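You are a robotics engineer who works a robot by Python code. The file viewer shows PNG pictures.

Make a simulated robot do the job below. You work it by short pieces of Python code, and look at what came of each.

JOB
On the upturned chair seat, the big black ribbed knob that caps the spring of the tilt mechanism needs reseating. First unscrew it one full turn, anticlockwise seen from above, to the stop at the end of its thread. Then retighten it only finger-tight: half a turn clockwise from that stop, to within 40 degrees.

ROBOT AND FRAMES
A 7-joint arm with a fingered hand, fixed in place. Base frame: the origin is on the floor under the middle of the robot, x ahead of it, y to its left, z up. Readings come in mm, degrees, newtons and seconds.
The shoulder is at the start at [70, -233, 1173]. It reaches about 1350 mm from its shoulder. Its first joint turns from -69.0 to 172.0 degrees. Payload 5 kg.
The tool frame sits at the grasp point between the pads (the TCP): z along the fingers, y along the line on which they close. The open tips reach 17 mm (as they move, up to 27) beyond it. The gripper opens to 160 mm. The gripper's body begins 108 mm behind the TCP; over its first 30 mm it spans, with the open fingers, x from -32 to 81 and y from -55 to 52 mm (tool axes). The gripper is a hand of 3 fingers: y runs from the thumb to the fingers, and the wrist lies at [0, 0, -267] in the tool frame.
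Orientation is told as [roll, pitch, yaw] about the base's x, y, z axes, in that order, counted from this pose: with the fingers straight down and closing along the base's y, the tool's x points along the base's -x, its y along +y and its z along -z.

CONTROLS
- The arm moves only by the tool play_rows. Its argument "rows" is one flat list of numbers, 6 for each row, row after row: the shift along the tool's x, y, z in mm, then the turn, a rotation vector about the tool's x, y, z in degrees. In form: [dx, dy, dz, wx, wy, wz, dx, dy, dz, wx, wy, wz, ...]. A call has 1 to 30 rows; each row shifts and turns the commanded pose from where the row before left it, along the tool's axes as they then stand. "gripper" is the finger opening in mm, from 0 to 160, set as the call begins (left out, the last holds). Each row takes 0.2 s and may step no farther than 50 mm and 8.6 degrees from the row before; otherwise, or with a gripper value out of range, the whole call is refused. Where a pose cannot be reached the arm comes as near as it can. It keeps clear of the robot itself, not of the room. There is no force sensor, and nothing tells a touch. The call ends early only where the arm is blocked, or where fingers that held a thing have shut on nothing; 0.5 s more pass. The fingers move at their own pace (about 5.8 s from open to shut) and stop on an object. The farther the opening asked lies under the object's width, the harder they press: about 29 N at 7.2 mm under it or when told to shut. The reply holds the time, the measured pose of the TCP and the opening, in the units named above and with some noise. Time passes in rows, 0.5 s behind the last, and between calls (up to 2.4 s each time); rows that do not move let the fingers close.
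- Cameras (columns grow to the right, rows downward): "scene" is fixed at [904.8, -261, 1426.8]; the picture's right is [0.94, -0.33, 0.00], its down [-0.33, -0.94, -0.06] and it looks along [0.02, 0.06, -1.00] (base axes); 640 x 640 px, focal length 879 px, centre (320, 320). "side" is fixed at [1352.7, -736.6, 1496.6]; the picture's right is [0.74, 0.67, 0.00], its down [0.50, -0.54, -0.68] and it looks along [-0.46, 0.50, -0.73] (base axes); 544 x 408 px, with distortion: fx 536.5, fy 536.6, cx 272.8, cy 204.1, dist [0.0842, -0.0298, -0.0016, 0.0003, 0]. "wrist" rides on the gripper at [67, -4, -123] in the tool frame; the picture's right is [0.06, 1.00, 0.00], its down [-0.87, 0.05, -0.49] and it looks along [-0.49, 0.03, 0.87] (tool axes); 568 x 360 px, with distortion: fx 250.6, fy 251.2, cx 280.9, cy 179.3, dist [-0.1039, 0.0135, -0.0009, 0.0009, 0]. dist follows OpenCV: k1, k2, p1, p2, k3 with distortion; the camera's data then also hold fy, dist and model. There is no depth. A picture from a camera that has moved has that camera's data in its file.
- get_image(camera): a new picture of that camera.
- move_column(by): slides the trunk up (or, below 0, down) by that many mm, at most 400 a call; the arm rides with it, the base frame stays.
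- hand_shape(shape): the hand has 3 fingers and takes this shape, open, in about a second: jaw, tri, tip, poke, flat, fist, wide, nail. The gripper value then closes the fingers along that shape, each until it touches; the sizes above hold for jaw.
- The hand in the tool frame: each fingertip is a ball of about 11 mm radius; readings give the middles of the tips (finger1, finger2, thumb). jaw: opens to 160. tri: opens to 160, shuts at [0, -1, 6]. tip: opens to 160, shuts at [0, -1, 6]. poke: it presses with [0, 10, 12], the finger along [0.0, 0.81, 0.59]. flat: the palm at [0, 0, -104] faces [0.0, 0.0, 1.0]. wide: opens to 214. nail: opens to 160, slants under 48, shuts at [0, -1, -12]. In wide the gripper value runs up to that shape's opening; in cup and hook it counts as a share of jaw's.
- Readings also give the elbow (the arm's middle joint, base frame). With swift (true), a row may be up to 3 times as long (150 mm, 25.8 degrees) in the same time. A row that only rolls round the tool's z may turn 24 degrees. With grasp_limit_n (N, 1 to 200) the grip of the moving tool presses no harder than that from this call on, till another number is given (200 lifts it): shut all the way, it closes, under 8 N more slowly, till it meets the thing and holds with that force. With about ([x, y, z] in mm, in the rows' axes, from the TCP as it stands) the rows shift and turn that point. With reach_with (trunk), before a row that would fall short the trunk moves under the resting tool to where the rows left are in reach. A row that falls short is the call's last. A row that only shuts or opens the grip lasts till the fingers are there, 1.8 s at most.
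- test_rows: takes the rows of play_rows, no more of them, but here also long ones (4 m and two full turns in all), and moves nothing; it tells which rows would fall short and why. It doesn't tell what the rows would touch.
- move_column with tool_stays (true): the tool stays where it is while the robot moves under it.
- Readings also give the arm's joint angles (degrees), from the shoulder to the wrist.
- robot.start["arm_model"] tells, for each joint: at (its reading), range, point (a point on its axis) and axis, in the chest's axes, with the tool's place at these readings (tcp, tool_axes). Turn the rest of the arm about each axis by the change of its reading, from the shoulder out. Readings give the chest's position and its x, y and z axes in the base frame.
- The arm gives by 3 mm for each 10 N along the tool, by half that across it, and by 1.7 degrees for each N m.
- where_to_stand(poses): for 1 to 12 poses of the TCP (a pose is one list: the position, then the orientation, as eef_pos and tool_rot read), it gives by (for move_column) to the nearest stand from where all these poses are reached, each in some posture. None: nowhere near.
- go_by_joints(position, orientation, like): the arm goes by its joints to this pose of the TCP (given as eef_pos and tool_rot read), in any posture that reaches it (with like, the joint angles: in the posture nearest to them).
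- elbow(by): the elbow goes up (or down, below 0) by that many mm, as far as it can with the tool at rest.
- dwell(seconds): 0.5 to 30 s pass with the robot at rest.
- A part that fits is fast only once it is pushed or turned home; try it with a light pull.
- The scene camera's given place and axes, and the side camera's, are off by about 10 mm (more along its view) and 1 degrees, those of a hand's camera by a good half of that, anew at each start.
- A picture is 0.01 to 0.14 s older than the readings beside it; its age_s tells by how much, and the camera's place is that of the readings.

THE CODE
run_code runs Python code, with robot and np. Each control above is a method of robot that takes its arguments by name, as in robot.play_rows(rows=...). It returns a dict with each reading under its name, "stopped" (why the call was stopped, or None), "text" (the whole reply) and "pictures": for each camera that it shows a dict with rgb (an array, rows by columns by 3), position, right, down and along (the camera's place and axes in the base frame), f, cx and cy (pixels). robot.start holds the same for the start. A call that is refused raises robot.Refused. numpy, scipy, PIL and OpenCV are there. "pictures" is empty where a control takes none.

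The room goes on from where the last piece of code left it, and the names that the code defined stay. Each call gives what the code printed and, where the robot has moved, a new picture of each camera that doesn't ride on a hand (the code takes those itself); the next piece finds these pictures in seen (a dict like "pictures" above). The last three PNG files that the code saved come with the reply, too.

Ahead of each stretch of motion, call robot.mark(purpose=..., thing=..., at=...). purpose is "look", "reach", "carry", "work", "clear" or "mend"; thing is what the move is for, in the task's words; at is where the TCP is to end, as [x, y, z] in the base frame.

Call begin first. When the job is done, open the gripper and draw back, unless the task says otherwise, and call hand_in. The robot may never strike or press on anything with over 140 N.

Request:
begin()

```text
The code runs in /workdir/runs/start0.
clock: 0.0
eef_pos: [788.5, -141.8, 813.9]
tool_rot: [0.2, 0.1, 0.0]
grip_width: 160.1
shape: jaw
fingertips: [[14.7, 89.6, 7.6], [-15.3, 90.1, 6.9], [0.0, -91.9, 5.6]]
joint angles: [96.2, 32.2, -98.9, 97.7, -83.9, 4.2, 65.3]
elbow: [564.3, -501.4, 1221.3]
trunk travel left (down, up): [-563.0, 377.0]
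chest position: [5.4, -3.7, 1172.2]
chest axes: [[1.0, -0.0002, -0.0051], [0.0002, 1.0, 0.0034], [0.005, -0.0034, 1.0]]
at 0 s; pictures: scene, side
```

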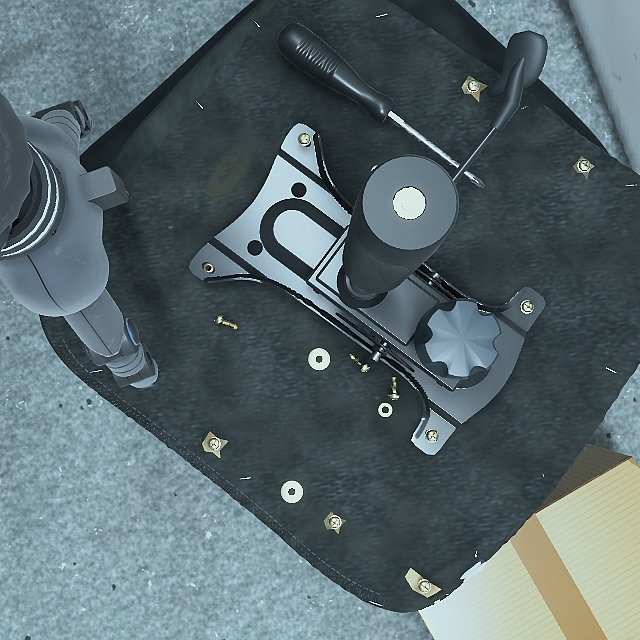

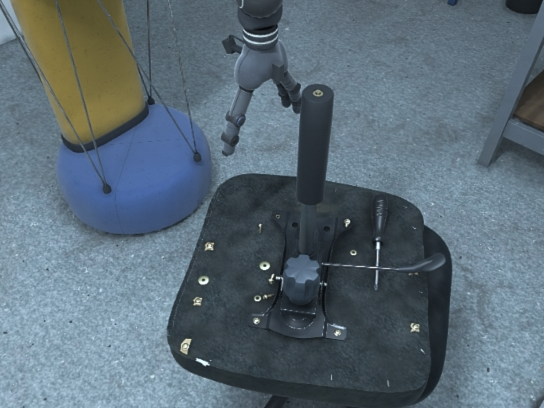

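```python
from PIL import Image
import cv2
s=robot.start
for k,v in s.items():
    if k!='pictures': print(k,v)
for c,p in s['pictures'].items():
    print(c,{k:v for k,v in p.items() if k!='rgb'})
sc=s['pictures']['scene']; sd=s['pictures']['side']
def crop(p,box,z,name,gam=1.0):
    a=p['rgb'] if isinstance(p,dict) else p
    a=(255*(a/255.)**gam).astype(np.uint8)
    im=Image.fromarray(a).crop(box); im=im.resize((im.width*z,im.height*z),Image.BICUBIC); im.save(name)
crop(sc,(390,270,530,410),7,'a.png',0.7)
crop(sd,(250,220,370,340),8,'b.png',0.7)
w=robot.get_image(camera='wrist')
print(w.keys())
wp=w['pictures']['wrist']
print({k:v for k,v in wp.items() if k!='rgb'})
crop(wp,(0,0,568,360),2,'c.png',0.8)
```

```text
stopped None
text clock: 0.0
eef_pos: [788.5, -141.8, 813.9]
tool_rot: [0.2, 0.1, 0.0]
grip_width: 160.1
shape: jaw
fingertips: [[14.7, 89.6, 7.6], [-15.3, 90.1, 6.9], [0.0, -91.9, 5.6]]
joint angles: [96.2, 32.2, -98.9, 97.7, -83.9, 4.2, 65.3]
elbow: [564.3, -501.4, 1221.3]
trunk travel left (down, up): [-563.0, 377.0]
chest position: [5.4, -3.7, 1172.2]
chest axes: [[1.0, -0.0002, -0.0051], [0.0002, 1.0, 0.0034], [0.005, -0.0034, 1.0]]
clock 0.0
eef_pos [788.5, -141.8, 813.9]
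tool_rot [0.2, 0.1, 0.0]
grip_width 160.1
shape jaw
fingertips [[14.7, 89.6, 7.6], [-15.3, 90.1, 6.9], [0.0, -91.9, 5.6]]
joint angles [96.2, 32.2, -98.9, 97.7, -83.9, 4.2, 65.3]
elbow [564.3, -501.4, 1221.3]
trunk travel left (down, up) [-563.0, 377.0]
chest position [5.4, -3.7, 1172.2]
chest axes [[1.0, -0.0002, -0.0051], [0.0002, 1.0, 0.0034], [0.005, -0.0034, 1.0]]
arm_model {'at': [96.25, 32.16, -98.86, 97.65, -83.85, 4.23, 65.35], 'range': [[-66.0, 170.0], [-23.0, 147.0], [-147.0, 147.0], [2.0, 144.0], [-84.0, 84.0], [-115.0, 115.0], [-172.0, 172.0]], 'point': [[64.1, -141.2, 1.4], [64.1, -229.2, 1.7], [205.8, -318.8, 18.2], [556.8, -496.4, 53.2], [770.4, -130.5, 10.5], [777.6, -133.9, -83.4], [778.1, -134.3, -138.4]], 'axis': [[0.0, -1.0, 0.0034], [0.1138, -0.0034, -0.9935], [0.8411, -0.5319, 0.0982], [-0.031, 0.1338, 0.9905], [0.9055, -0.4158, 0.0845], [0.4174, 0.9087, -0.0015], [0.0091, -0.0059, -0.9999]], 'slides': [False, False, False, False, False, False, False], 'tcp': [780.0, -135.5, -350.1], 'tool_axes': [[-1.0, 0.0003, -0.0091], [0.0003, 1.0, -0.0059], [0.0091, -0.0059, -0.9999]]}
scene {'position': array([ 904.8, -261. , 1426.8]), 'right': array([ 0.9428, -0.3334,  0.    ]), 'down': array([-0.3327, -0.9409, -0.063 ]), 'along': array([ 0.021 ,  0.0594, -0.998 ]), 'f': 879.2, 'cx': 320.0, 'cy': 320.0, 'age_s': 0.099}
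wrist {'position': array([ 721.9, -145. ,  936.9]), 'right': array([-0.0612,  0.9981,  0.0013]), 'down': array([0.8701, 0.0527, 0.4901]), 'along': array([ 0.4891,  0.0312, -0.8717]), 'f': 250.6, 'cx': 280.9, 'cy': 179.3, 'fy': 251.2, 'dist': array([-0.1039,  0.0135, -0.0009,  0.0009,  0.    ]), 'model': 'radial', 'age_s': 0.051}
side {'position': array([1352.7, -736.6, 1496.6]), 'right': array([0.738 , 0.6748, 0.    ]), 'down': array([ 0.4956, -0.542 , -0.6787]), 'along': array([-0.458 ,  0.5009, -0.7344]), 'f': 536.5, 'cx': 272.8, 'cy': 204.1, 'fy': 536.6, 'dist': array([ 0.0842, -0.0298, -0.0016,  0.0003,  0.    ]), 'model': 'radial', 'age_s': 0.092}
dict_keys(['stopped', 'text', 'taken', 'pictures'])
{'position': array([ 721.9, -145. ,  936.9]), 'right': array([-0.0612,  0.9981,  0.0013]), 'down': array([0.8701, 0.0527, 0.4901]), 'along': array([ 0.4891,  0.0312, -0.8717]), 'f': 250.6, 'cx': 280.9, 'cy': 179.3, 'fy': 251.2, 'dist': array([-0.1039,  0.0135, -0.0009,  0.0009,  0.    ]), 'model': 'radial', 'age_s': 0.051}
at 0 s; pictures: a.png, b.png, c.png
```

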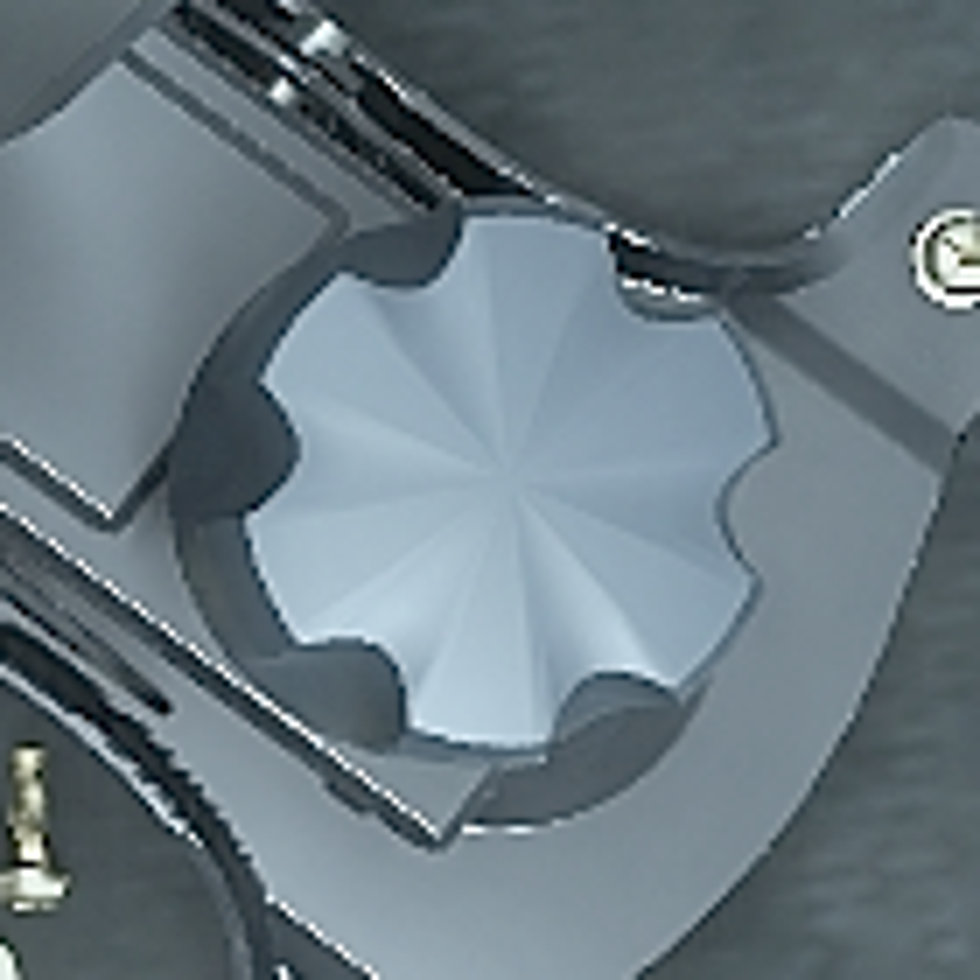

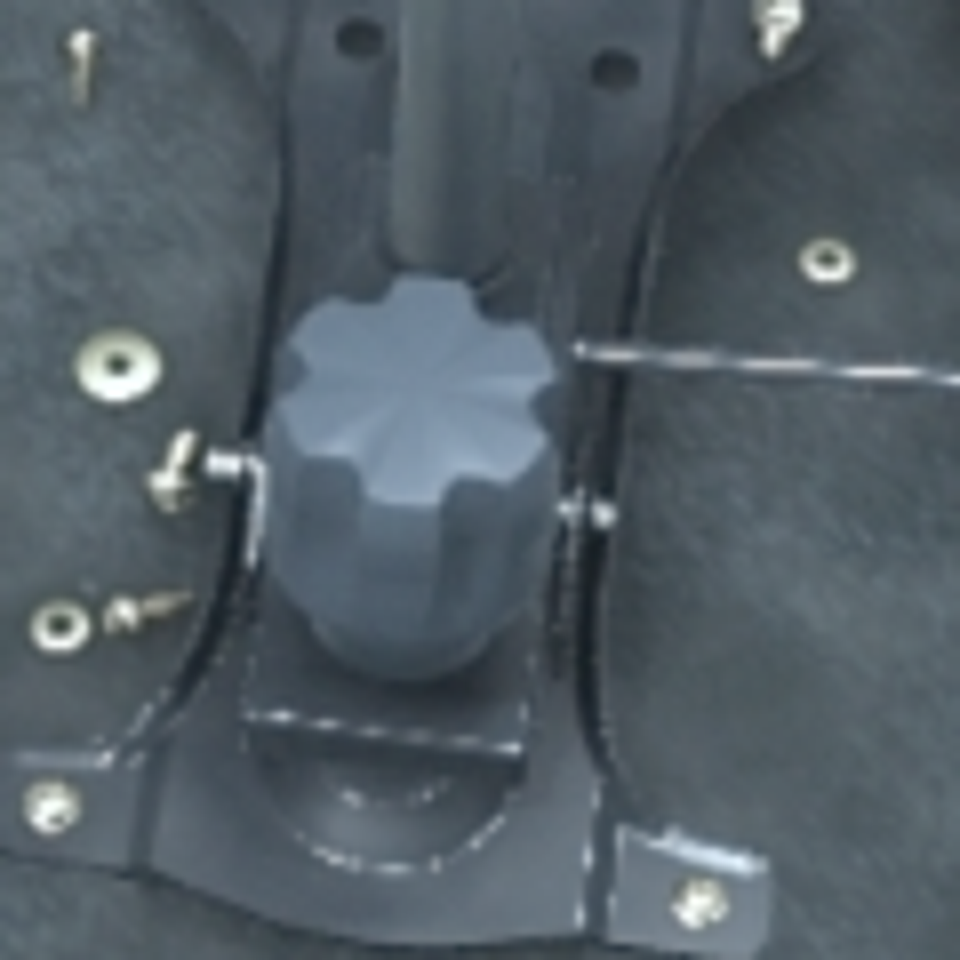

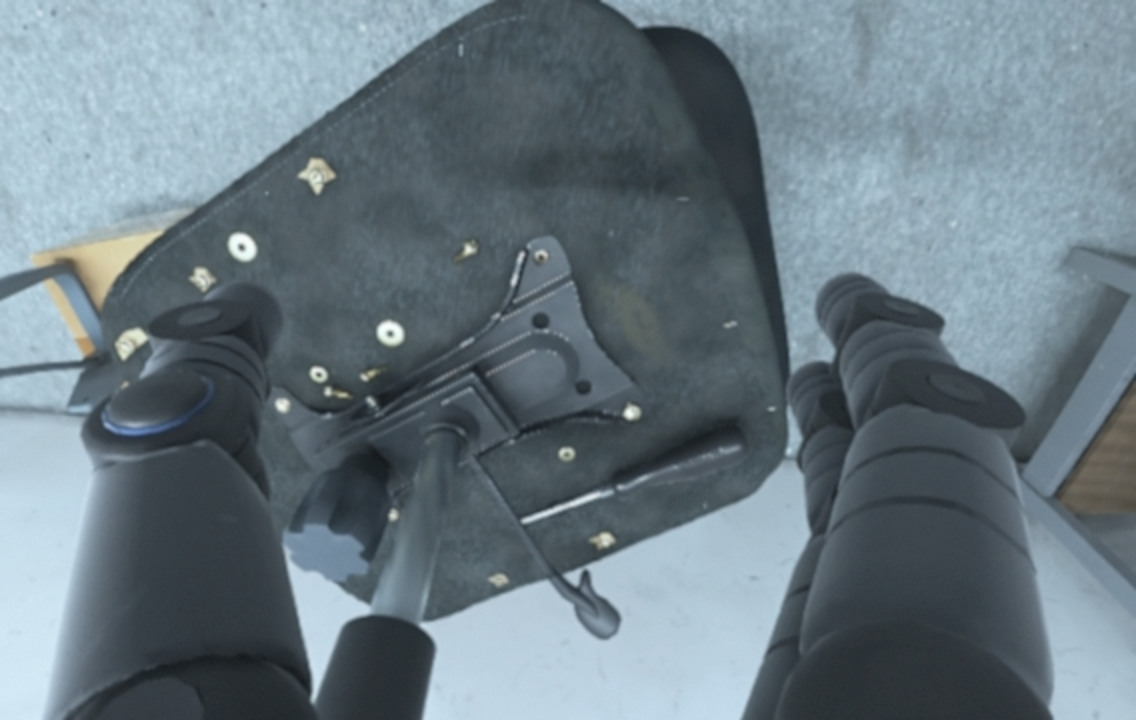

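```python
def avg(cam,n=8):
    ps=[robot.get_image(camera=cam)['pictures'][cam] for i in range(n)]
    p=dict(ps[-1]); p['rgb']=np.mean([q['rgb'].astype(float) for q in ps],0).astype(np.uint8); return p
sc0=avg('scene'); sd0=avg('side'); wr0=avg('wrist')
crop(sc0,(0,0,640,640),2,'a.png',0.7)
crop(sd0,(150,0,470,408),4,'b.png',0.7)
crop(wr0,(40,60,400,360),4,'c.png',0.7)
```

```text
at 0 s; pictures: a.png, b.png, c.png
```

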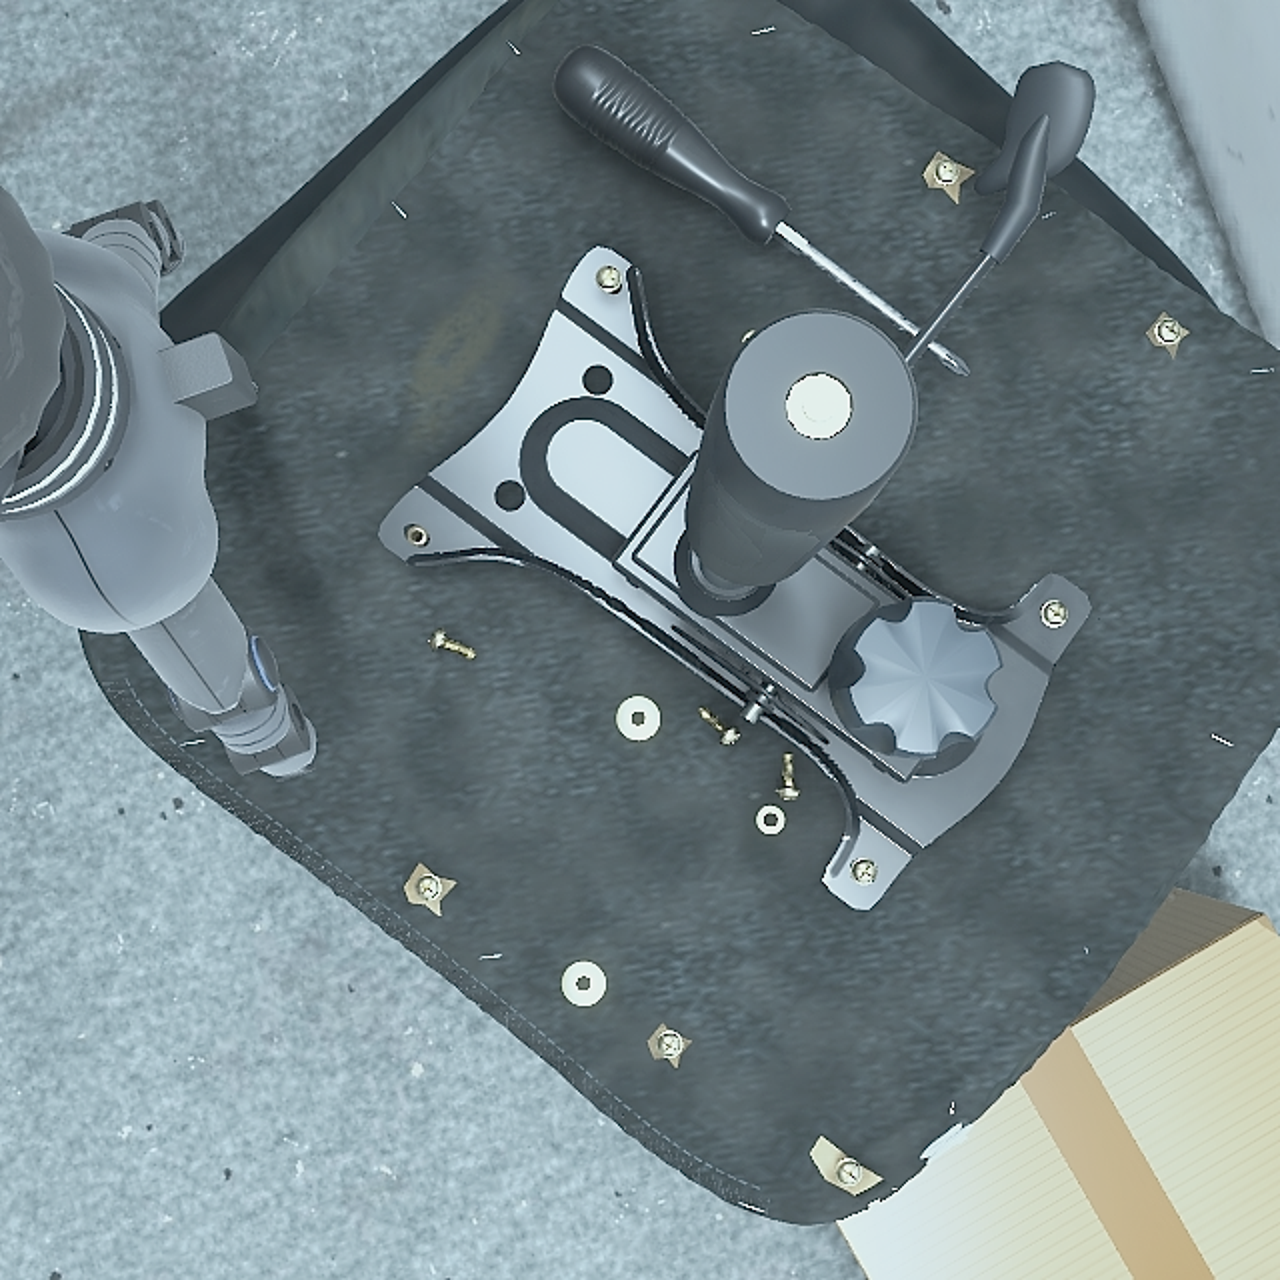

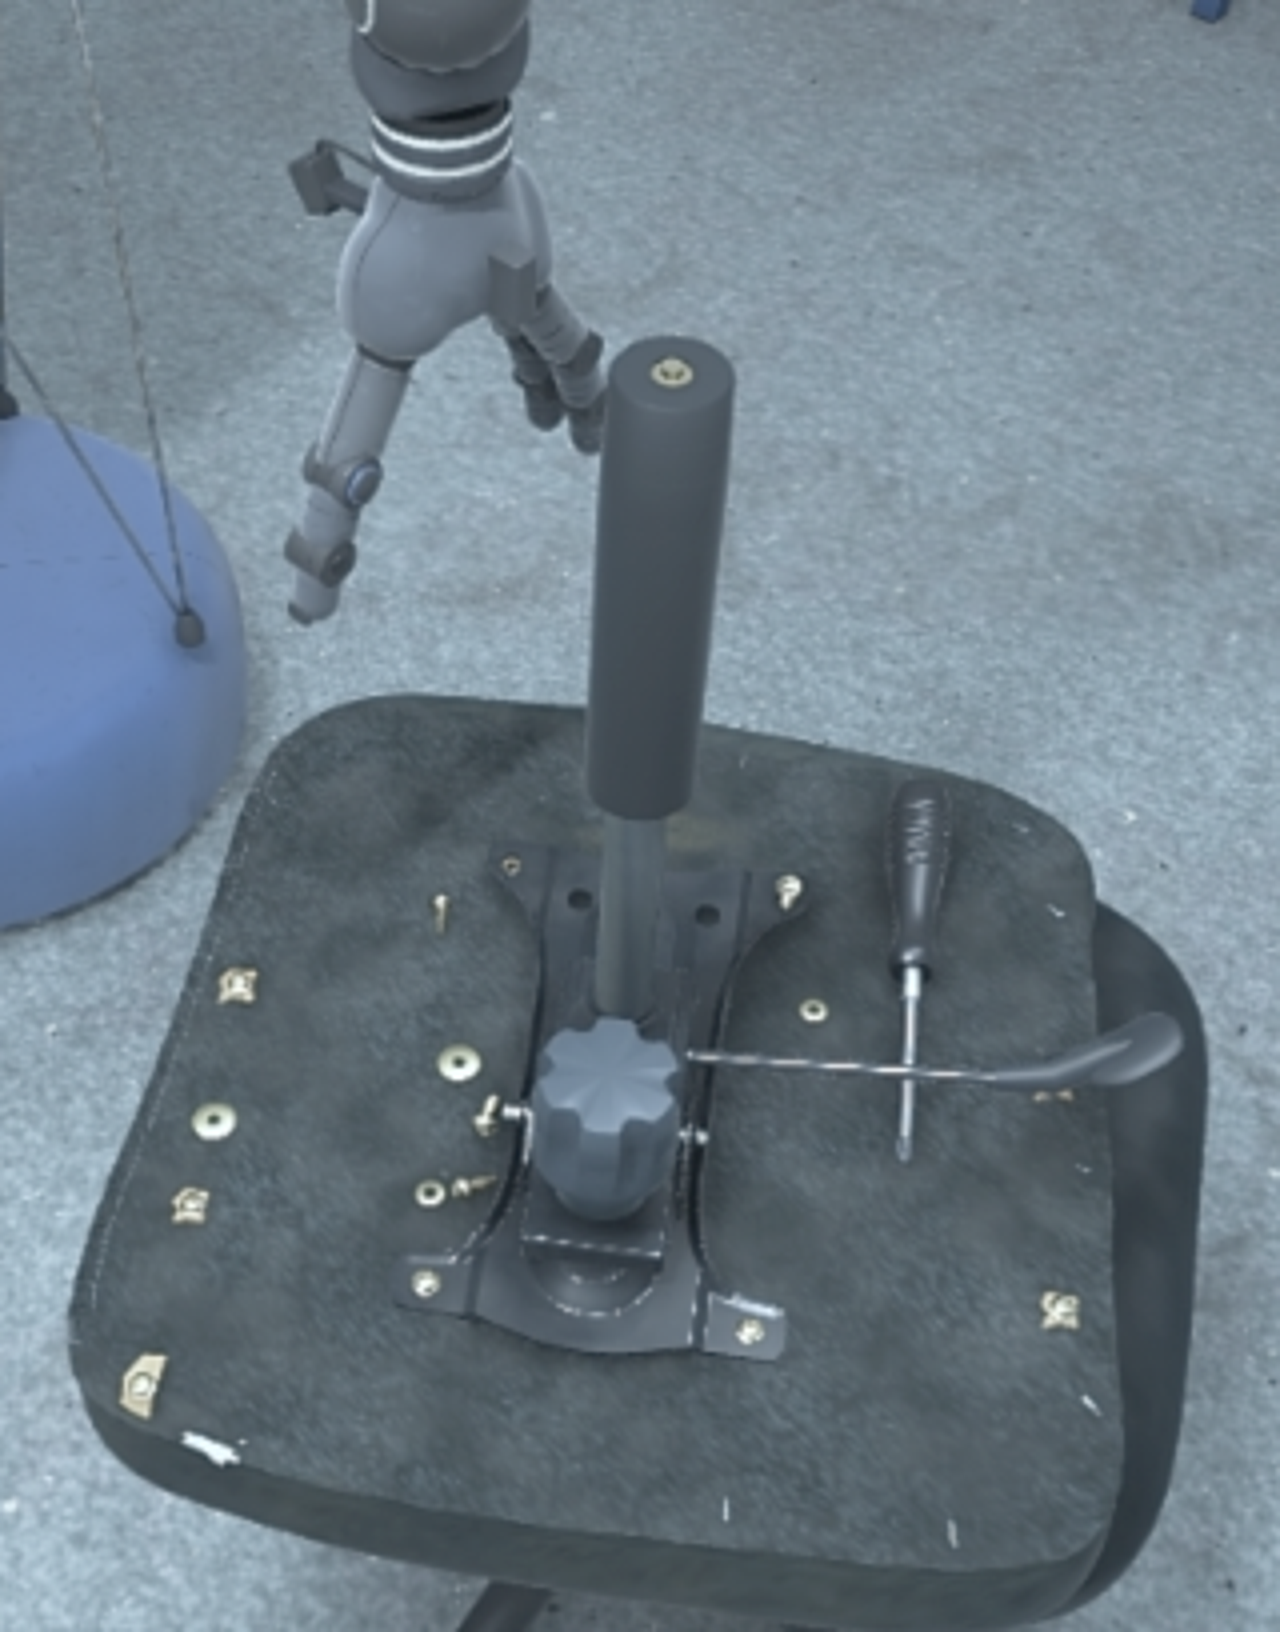

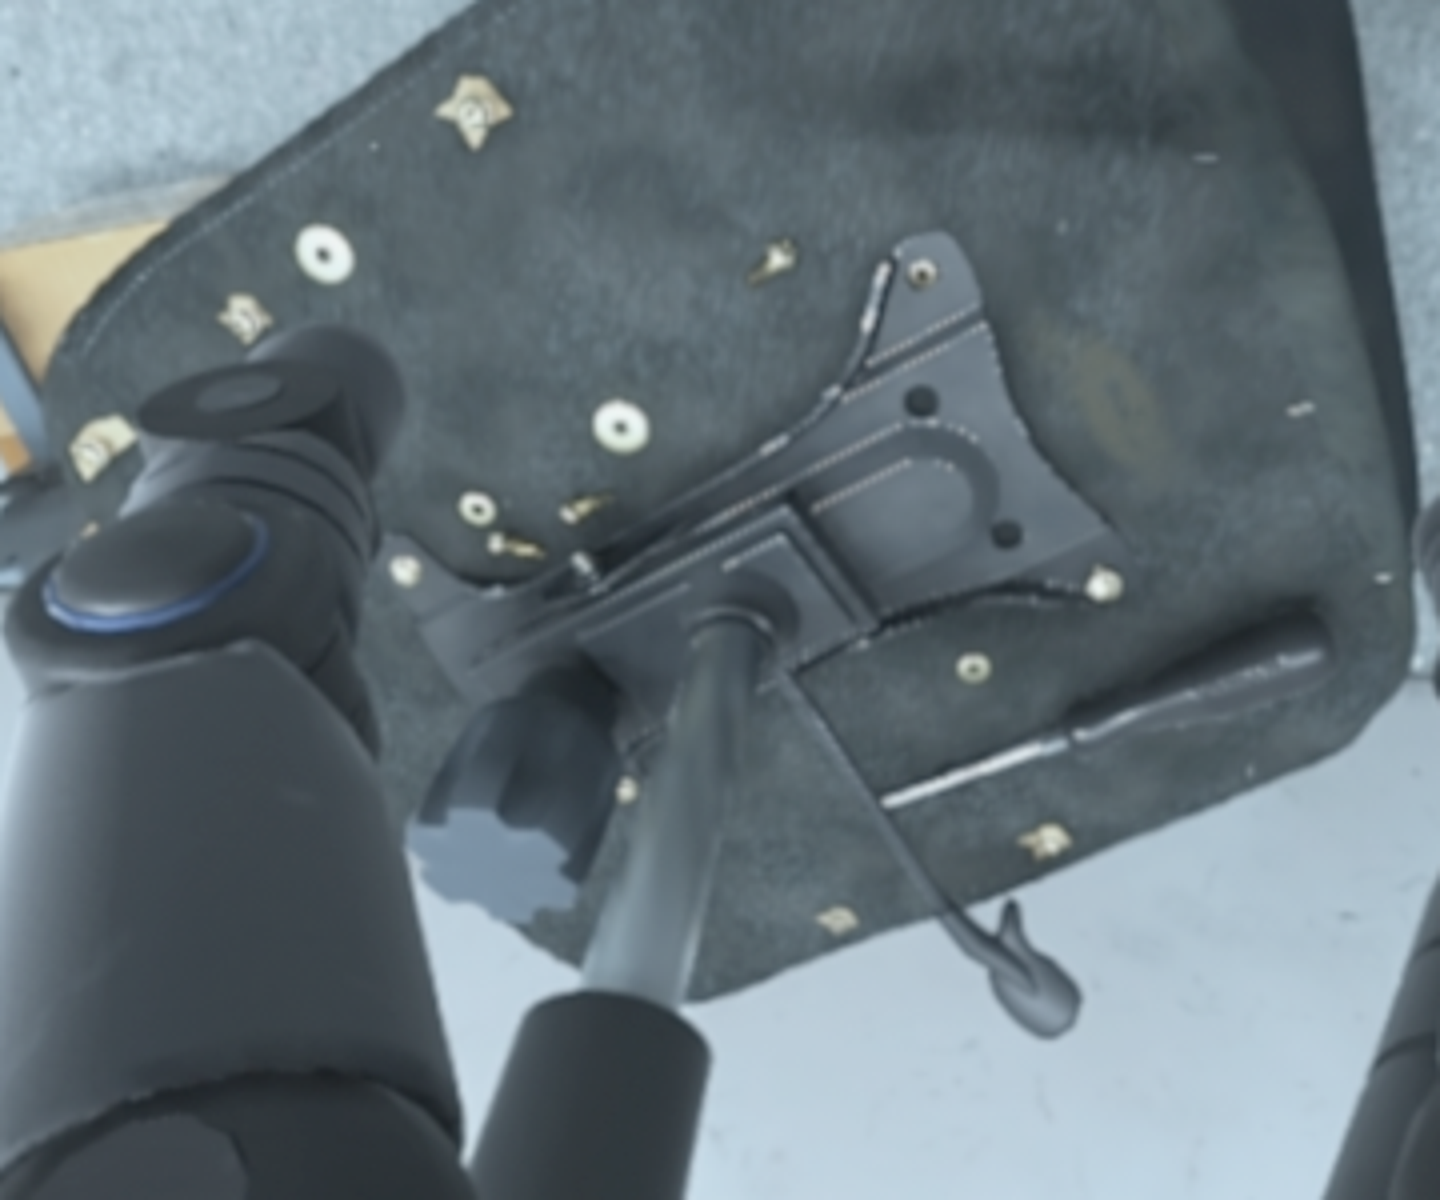

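```python
from scipy.spatial.transform import Rotation as Rot
from scipy.optimize import least_squares
np.set_printoptions(precision=2,suppress=True,linewidth=150)
def camR(p): 
    M=np.array([p['right'],p['down'],p['along']]).T
    u,_,vt=np.linalg.svd(M); return u@vt
def proj(p,X,R=None,t=None):
    R=camR(p) if R is None else R; t=np.array(p['position']) if t is None else t
    Y=(np.atleast_2d(X)-t)@R
    x=Y[:,0]/Y[:,2]; y=Y[:,1]/Y[:,2]
    if 'dist' in p:
        k1,k2,p1,p2,k3=p['dist']; r2=x*x+y*y; g=1+k1*r2+k2*r2**2+k3*r2**3
        x,y=x*g+2*p1*x*y+p2*(r2+2*x*x), y*g+p1*(r2+2*y*y)+2*p2*x*y
    return np.c_[p['f']*x+p['cx'],p.get('fy',p['f'])*y+p['cy']]
obs={
'W1':[(638,718),(458,1063),(621,427)],'W2':[(584,983),(213,1121),(324,254)],'W3':[(770,820),(429,1193),(477,509)],
'W4':[None,(813,1010),(973,668)],'H1':[(510,495),(580,899),(921,402)],'H2':[(597,379),(707,914),(1007,535)],
'N1':[(417,536),(511,865),(922,273)],'S1':[(609,278),(789,886),(1103,584)],'S2':[(1054,613),(749,1331),(626,791)],
'S3':[(864,872),(425,1282),(405,571)],'T1':[(429,887),(238,984),(472,114)],'T2':[(669,1044),(190,1204),(243,319)],
'T3':[(849,1172),(141,1384),(94,452)],'T4':[(1168,331),(1060,1308),(838,920)],'T5':[(946,173),None,(1048,841)],
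'K':[(925,678),(605,1079),(495,866)],'C':[(819,405),(672,373),None]}
cv=[lambda q:np.array(q)/2,lambda q:np.array(q)/4+[150,0],lambda q:np.array(q)/4+[40,60]]
O={k:[None if q is None else cv[i](q) for i,q in enumerate(v)] for k,v in obs.items()}
cams=[sc0,sd0,wr0]; names=list(O)
def adj(p,d):
    q=dict(p); R=Rot.from_rotvec(np.radians(d[3:])).as_matrix()@camR(p)
    q['position']=np.array(p['position'])+d[:3]; q['right'],q['down'],q['along']=R.T; return q
def res(x):
    r=[]; cs=[adj(cams[i],x[6*i:6*i+6]) for i in range(3)]
    P=x[18:].reshape(-1,3)
    for i in range(3):
        U=proj(cs[i],P)
        for j,n in enumerate(names):
            if O[n][i] is not None: r+=list((U[j]-O[n][i])/0.4)
        s_=[1,1,.5][i]
        r+=list(x[6*i:6*i+3]/(7*s_))+list(x[6*i+3:6*i+6]/(.6*s_))
    return np.array(r)
x0=np.r_[np.zeros(18),np.tile([950,-200,550],len(names))]
f=least_squares(res,x0); print(f.cost,len(f.fun)); print(f.x[:18].reshape(3,6))
PT=dict(zip(names,f.x[18:].reshape(-1,3)))
sig=np.sqrt(np.diag(np.linalg.inv(f.jac.T@f.jac)))[18:].reshape(-1,3)
for j,n in enumerate(names): print(n,PT[n],sig[j])
CS=[adj(cams[i],f.x[6*i:6*i+6]) for i in range(3)]
R0=np.diag([-1.,1,-1])
def toolR(rpy): return Rot.from_euler('xyz',rpy,degrees=True).as_matrix()@R0
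tips=np.array(s['eef_pos'])+np.array(s['fingertips'])@toolR(s['tool_rot']).T
for c,c0 in zip(CS,cams): print(proj(c,tips),proj(c0,tips))
```

```text
13.517264616336961 114
[[ 1.43 -8.45 -3.4  -0.96  0.22 -0.54]
 [ 4.45  1.81 -2.6  -0.71 -0.57 -0.08]
 [-1.47  1.66  1.5   0.26 -0.09  0.08]]
W1 [ 907.53 -268.45  579.24] [3.58 3.57 5.17]
W2 [ 840.12 -378.16  579.26] [3.61 3.66 5.15]
W3 [ 950.17 -335.75  579.93] [3.65 3.64 5.15]
W4 [1023.08 -117.9   579.78] [3.86 3.86 5.29]
H1 [ 886.33 -147.42  586.61] [3.56 3.65 5.22]
H2 [ 944.52 -109.21  587.3 ] [3.64 3.76 5.23]
N1 [ 837.33 -149.54  578.62] [3.56 3.66 5.34]
S1 [966.39 -65.67 589.06] [3.7  3.9  5.25]
S2 [1112.51 -289.34  581.92] [4.05 3.75 5.23]
S3 [ 983.52 -373.99  582.65] [3.73 3.7  5.15]
T1 [ 786.35 -310.14  580.46] [3.59 3.57 5.18]
T2 [ 868.13 -418.97  579.95] [3.64 3.75 5.15]
T3 [ 927.41 -501.4   590.05] [3.74 3.98 5.14]
T4 [1212.6  -180.49  580.11] [4.48 3.96 5.38]
T5 [1138.81  -70.81  579.84] [4.26 4.09 5.52]
K [1023.33 -293.43  703.51] [3.53 3.4  4.36]
C [ 971.43 -214.88 1016.39] [3.17 3.19 3.38]
[[ 37.64 136.05]
 [ 77.14 120.85]
 [142.28 370.01]] [[ 49.86 160.79]
 [ 89.19 146.12]
 [150.7  394.1 ]]
[[287.14 102.11]
 [298.36 107.89]
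 [229.4  149.06]] [[289.51 112.54]
 [300.71 118.31]
 [232.08 159.24]]
[[426.67 156.22]
 [412.41 198.86]
 [122.43 163.12]] [[432.7  155.71]
 [417.89 198.96]
 [124.58 162.44]]
at 0 s; pictures: none, as the robot has not moved
```

```python
from PIL import ImageDraw
def ray(p,uv):
    K=np.array([[p['f'],0,p['cx']],[0,p.get('fy',p['f']),p['cy']],[0,0,1.]])
    n=cv2.undistortPointsIter(np.array(uv,float).reshape(-1,1,2),K,np.array(p.get('dist',np.zeros(5)),float),None,None,(3,50,1e-9)).reshape(-1,2) if hasattr(cv2,'undistortPointsIter') else cv2.undistortPoints(np.array(uv,float).reshape(-1,1,2),K,np.array(p.get('dist',np.zeros(5)),float)).reshape(-1,2)
    d=np.c_[n,np.ones(len(n))]@camR(p).T; return d/np.linalg.norm(d,axis=1)[:,None]
def onz(p,uv,z):
    d=ray(p,uv); o=np.array(p['position']); return o+d*((z-o[2])/d[:,2])[:,None]
def circ(c,r,n=60,ax=(0,0,1)):
    ax=np.array(ax,float); ax/=np.linalg.norm(ax); u=np.cross([0,1,0],ax); u/=np.linalg.norm(u); v=np.cross(ax,u)
    a=np.linspace(0,2*np.pi,n); return np.array(c)+r*(np.outer(np.cos(a),u)+np.outer(np.sin(a),v))
def over(p,box,z,name,curves=(),pts=(),gam=0.7):
    a=(255*(p['rgb']/255.)**gam).astype(np.uint8)
    im=Image.fromarray(a).crop(box); im=im.resize((im.width*z,im.height*z),Image.BICUBIC); d=ImageDraw.Draw(im)
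    for c in curves:
        U=(proj(p,c)-box[:2])*z; d.line([tuple(u) for u in U],fill=(255,0,0),width=1)
    for q in pts:
        u=(proj(p,q)[0]-box[:2])*z; d.ellipse([u[0]-2,u[1]-2,u[0]+2,u[1]+2],fill=(255,255,0))
    im.save(name)
K=PT['K'];C=PT['C']
def cvs(p): return [circ(K,31),circ(K-[0,0,50],31),circ(C,22),circ([C[0],C[1],790],22),circ([C[0],C[1],630],14)]+[circ(t,11,ax=t-p['position']) for t in tips]
over(CS[0],(0,60,560,460),3,'a.png',cvs(CS[0]))
over(CS[1],(200,0,380,350),5,'b.png',cvs(CS[1]))
over(CS[2],(0,0,568,360),3,'c.png',cvs(CS[2])[:2]+cvs(CS[2])[3:])
```

```text
at 0 s; pictures: a.png, b.png, c.png
```

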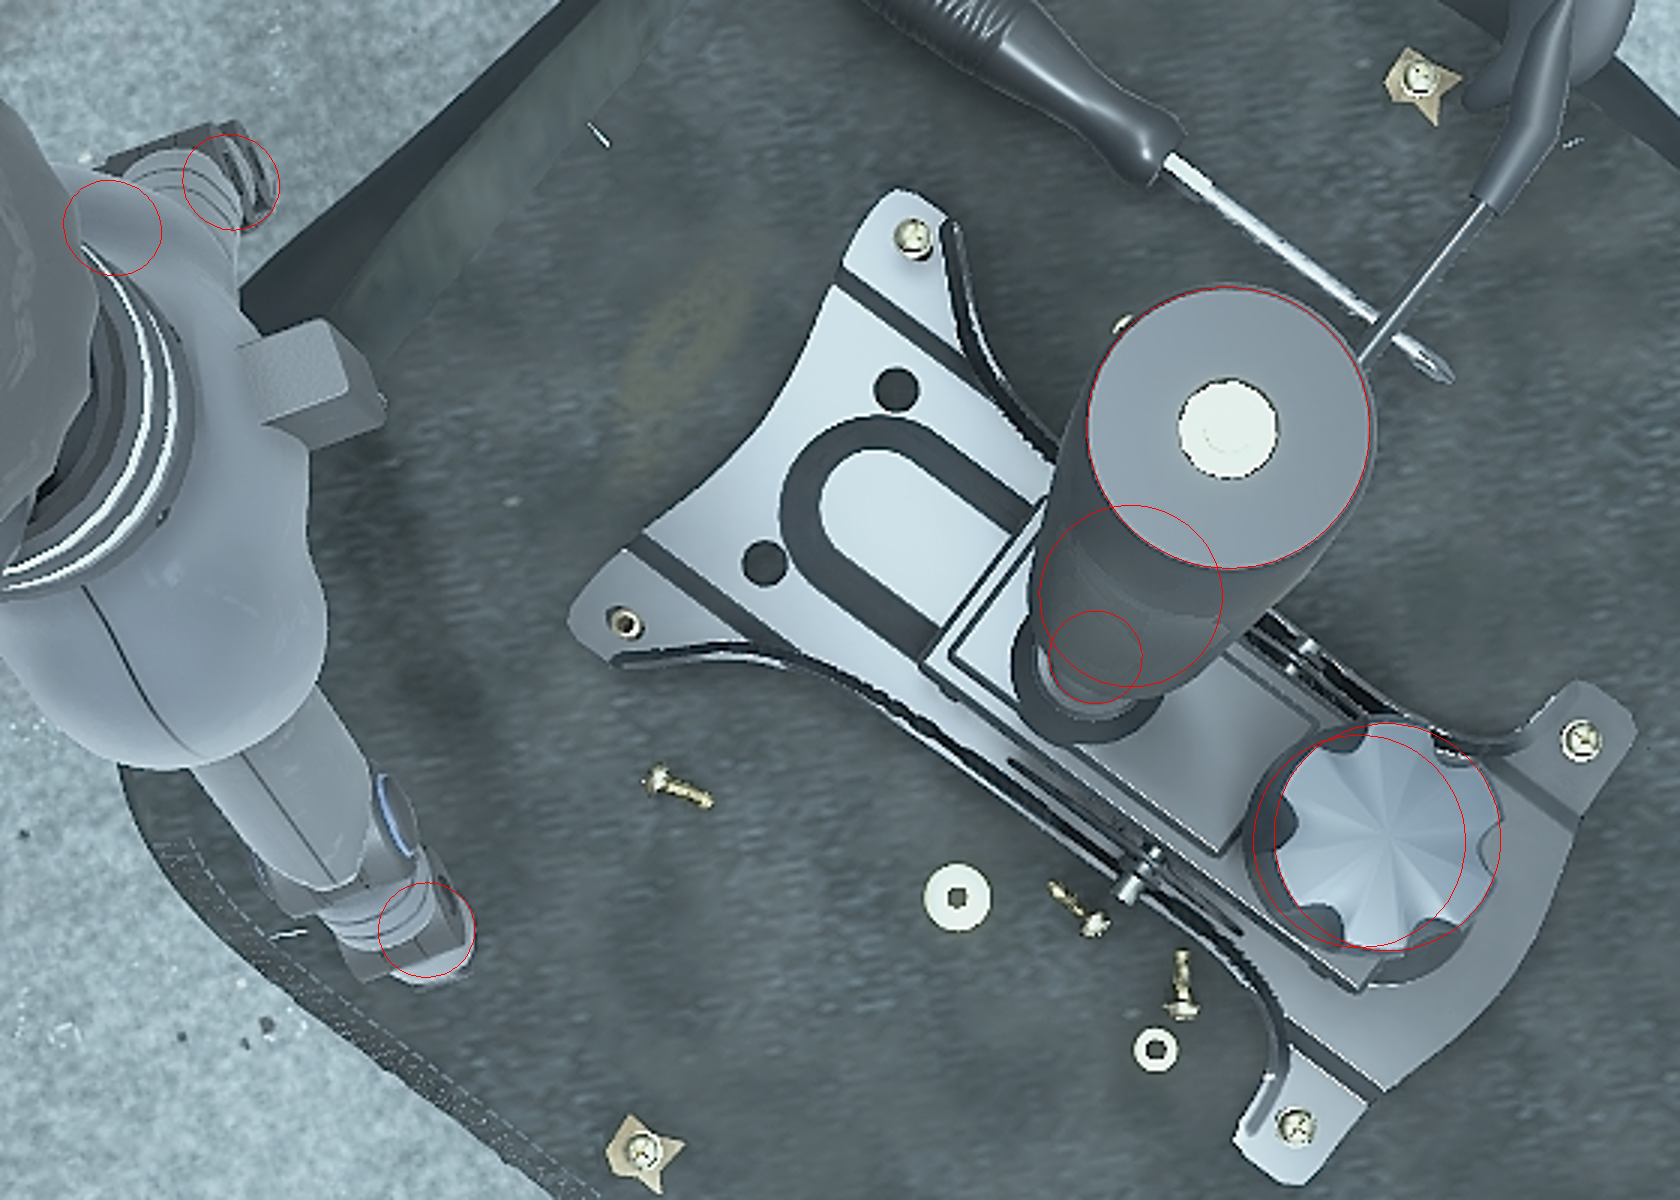

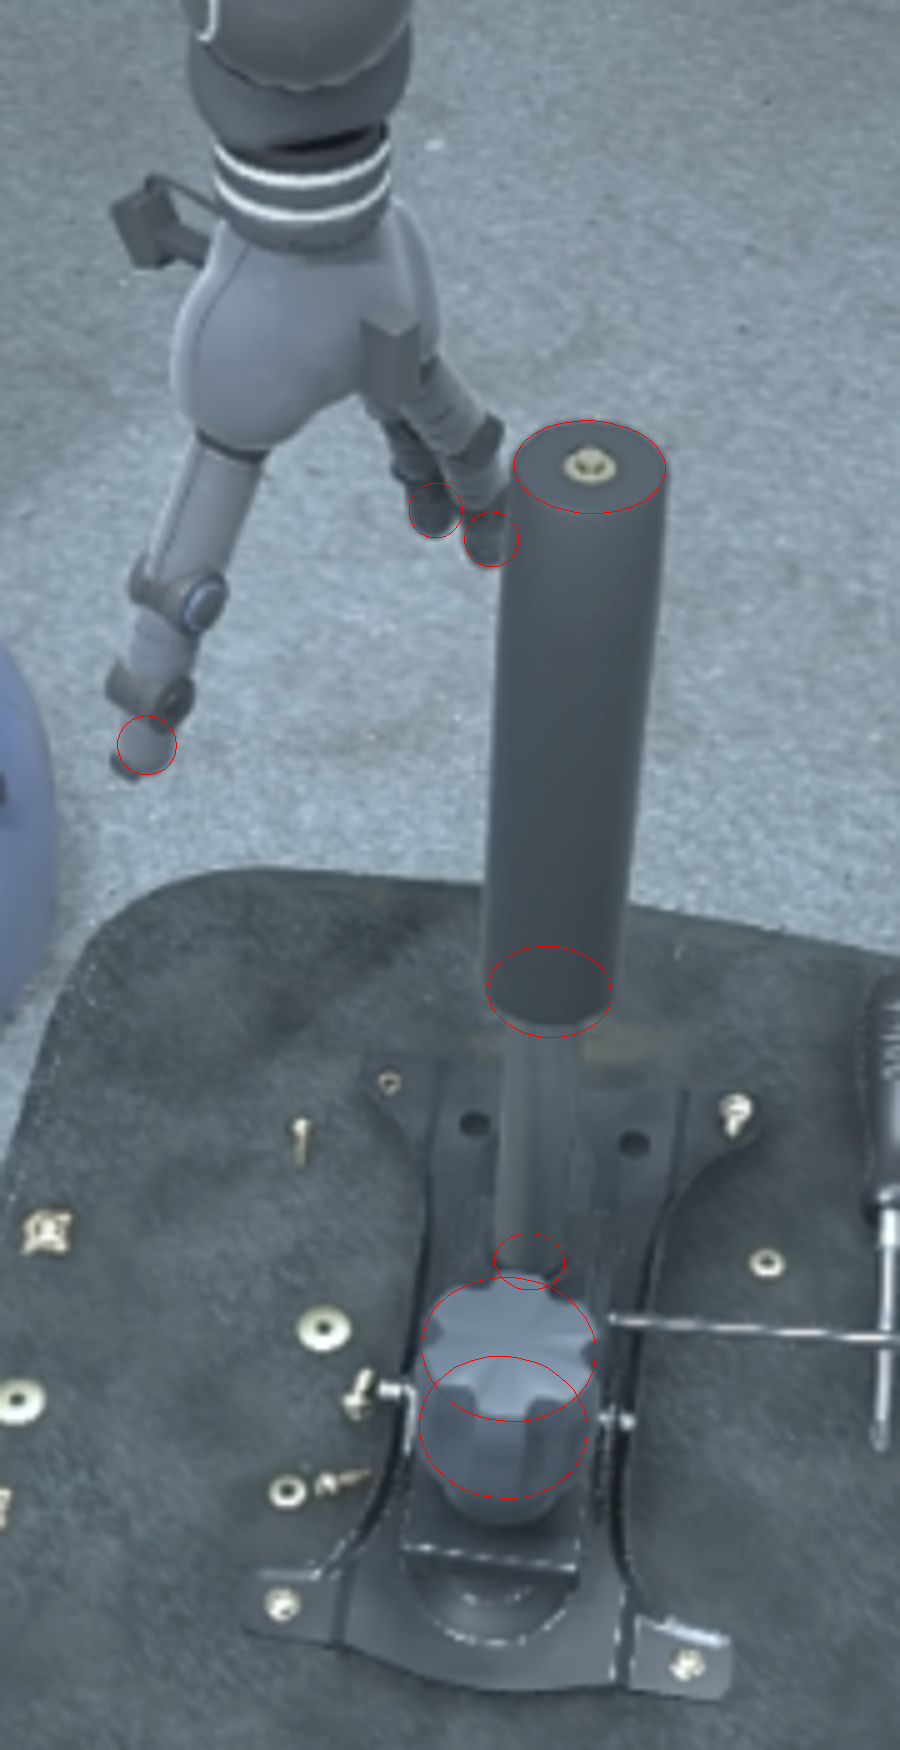

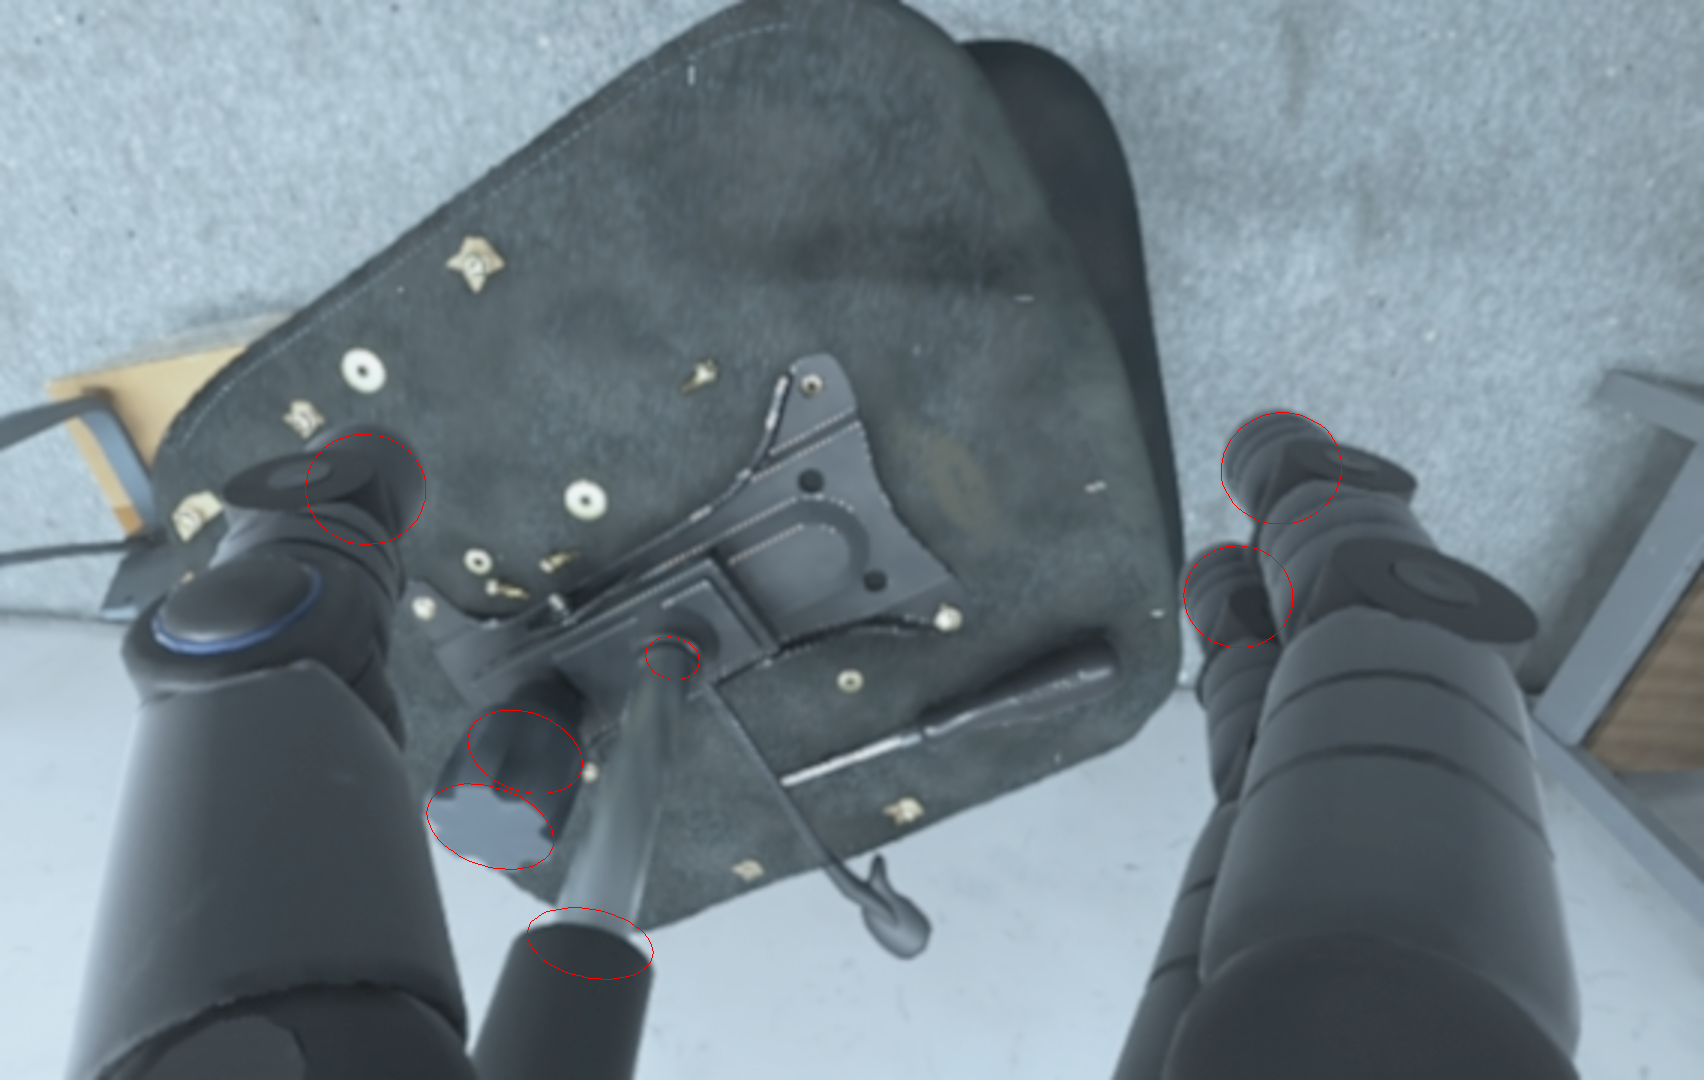

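```python
def tri(l):
    A=np.zeros((3,3));b=np.zeros(3)
    for p,uv in l:
        d=ray(p,uv)[0];M=np.eye(3)-np.outer(d,d);A+=M;b+=M@p['position']
    X=np.linalg.solve(A,b); return X,[proj(p,X)[0]-uv for p,uv in l]
Rt=toolR(s['tool_rot']);pt=np.array(s['eef_pos'])
for a,b in [((322,320),(418,322)),((348,388),(393,338)),((383,422),(395,410))]:
    X,e=tri([(CS[0],np.array(a)/3+[0,60]),(CS[1],np.array(b)/5+[200,0])]); print('box',(X-pt)@Rt,e)
# camera outline on the tool plane y=-4
for b in [(110,212),(135,268),(148,178),(175,255)]:
    d=ray(CS[1],np.array(b)/5+[200,0])[0]@Rt;o=(CS[1]['position']-pt)@Rt
    print('cam',[o+d*(y-o[1])/d[1] for y in(-16,-4,8)])
g=np.array([(300,450),(425,280),(640,305),(718,515),(595,675),(385,655)])/7+[390,270]
G=onz(CS[0],g,K[2]); c=G.mean(0); print(c,np.linalg.norm(G-c,axis=1),np.degrees(np.arctan2(*(G-c)[:,1::-1].T))%60)
g=np.array([(245,517),(260,380),(340,272),(462,212),(608,235),(720,315),(775,440),(757,580),(675,692),(550,745),(408,732),(298,642)])/7+[390,270]
G=onz(CS[0],g,K[2]); c=G.mean(0); print(c,np.linalg.norm(G-c,axis=1),np.degrees(np.arctan2(*(G-c)[:,1::-1].T))%60)
def mkrows(p0,Ra,poses):
    rows=[];p=np.array(p0,float);R=Ra
    for q,Q in poses:
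        rows+=list(R.T@(np.array(q)-p))+list(np.degrees(Rot.from_matrix(R.T@Q).as_rotvec())); p=np.array(q,float);R=Q
    return [float(v) for v in rows]
Y=lambda y:toolR([0,0,y])
poses=[([880,-300,790],Y(0)),([980,-330,760],Y(0)),([K[0],K[1],735],Y(0)),([K[0],K[1],690],Y(0))]+[([K[0],K[1],690],Y(y)) for y in range(20,241,20)]
print(robot.test_rows(rows=mkrows(pt,Rt,poses))['text'])
print(robot.where_to_stand(poses=[[float(K[0]),float(K[1]),690,0,0,y] for y in (0,90,180)])['text'])
```

```text
box [ -47.86    5.79 -152.12] [array([-0.44,  0.98]), array([ 0.33, -0.04])]
box [ -48.15   -7.2  -152.46] [array([-0.5,  1.1]), array([ 0.37, -0.03])]
box [ -48.38   -7.33 -123.55] [array([ 0.12, -0.27]), array([-0.09,  0.01])]
cam [array([  81.37,  -16.  , -149.86]), array([  94.92,   -4.  , -138.73]), array([ 108.47,    8.  , -127.59])]
cam [array([  70.36,  -16.  , -131.96]), array([  83.68,   -4.  , -120.45]), array([  97.  ,    8.  , -108.94])]
cam [array([  59.98,  -16.  , -171.97]), array([  73.09,   -4.  , -161.3 ]), array([  86.19,    8.  , -150.62])]
cam [array([  48.75,  -16.  , -146.59]), array([  61.62,   -4.  , -135.39]), array([  74.48,    8.  , -124.18])]
[1023.78 -293.19  703.51] [24.87 25.41 25.59 24.6  24.79 25.28] [31.92 32.8  33.18 30.36 33.04 34.08]
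[1023.52 -293.11  703.51] [31.13 31.26 31.23 31.84 31.09 31.58 31.63 31.29 31.42 31.31 31.77 31.14] [48.01 18.01 48.71 19.36 47.44 17.72 48.49 18.02 47.92 18.54 47.95 17.47]
would fall short: row 16 (row 16: joint 3, 7 at its end (1 is at the shoulder); short by 1.0 mm and 18.0 degrees; another posture of the arm reaches the last pose; with reach_with the robot looks for a place from which the rows are in reach)
fingertips at the last pose, as now bent (base frame): [[1108.0, -324.0, 685.0], [1093.0, -350.0, 685.0], [943.0, -246.0, 686.0]]
by: -200.0
at 0 s; pictures: scene, side
```

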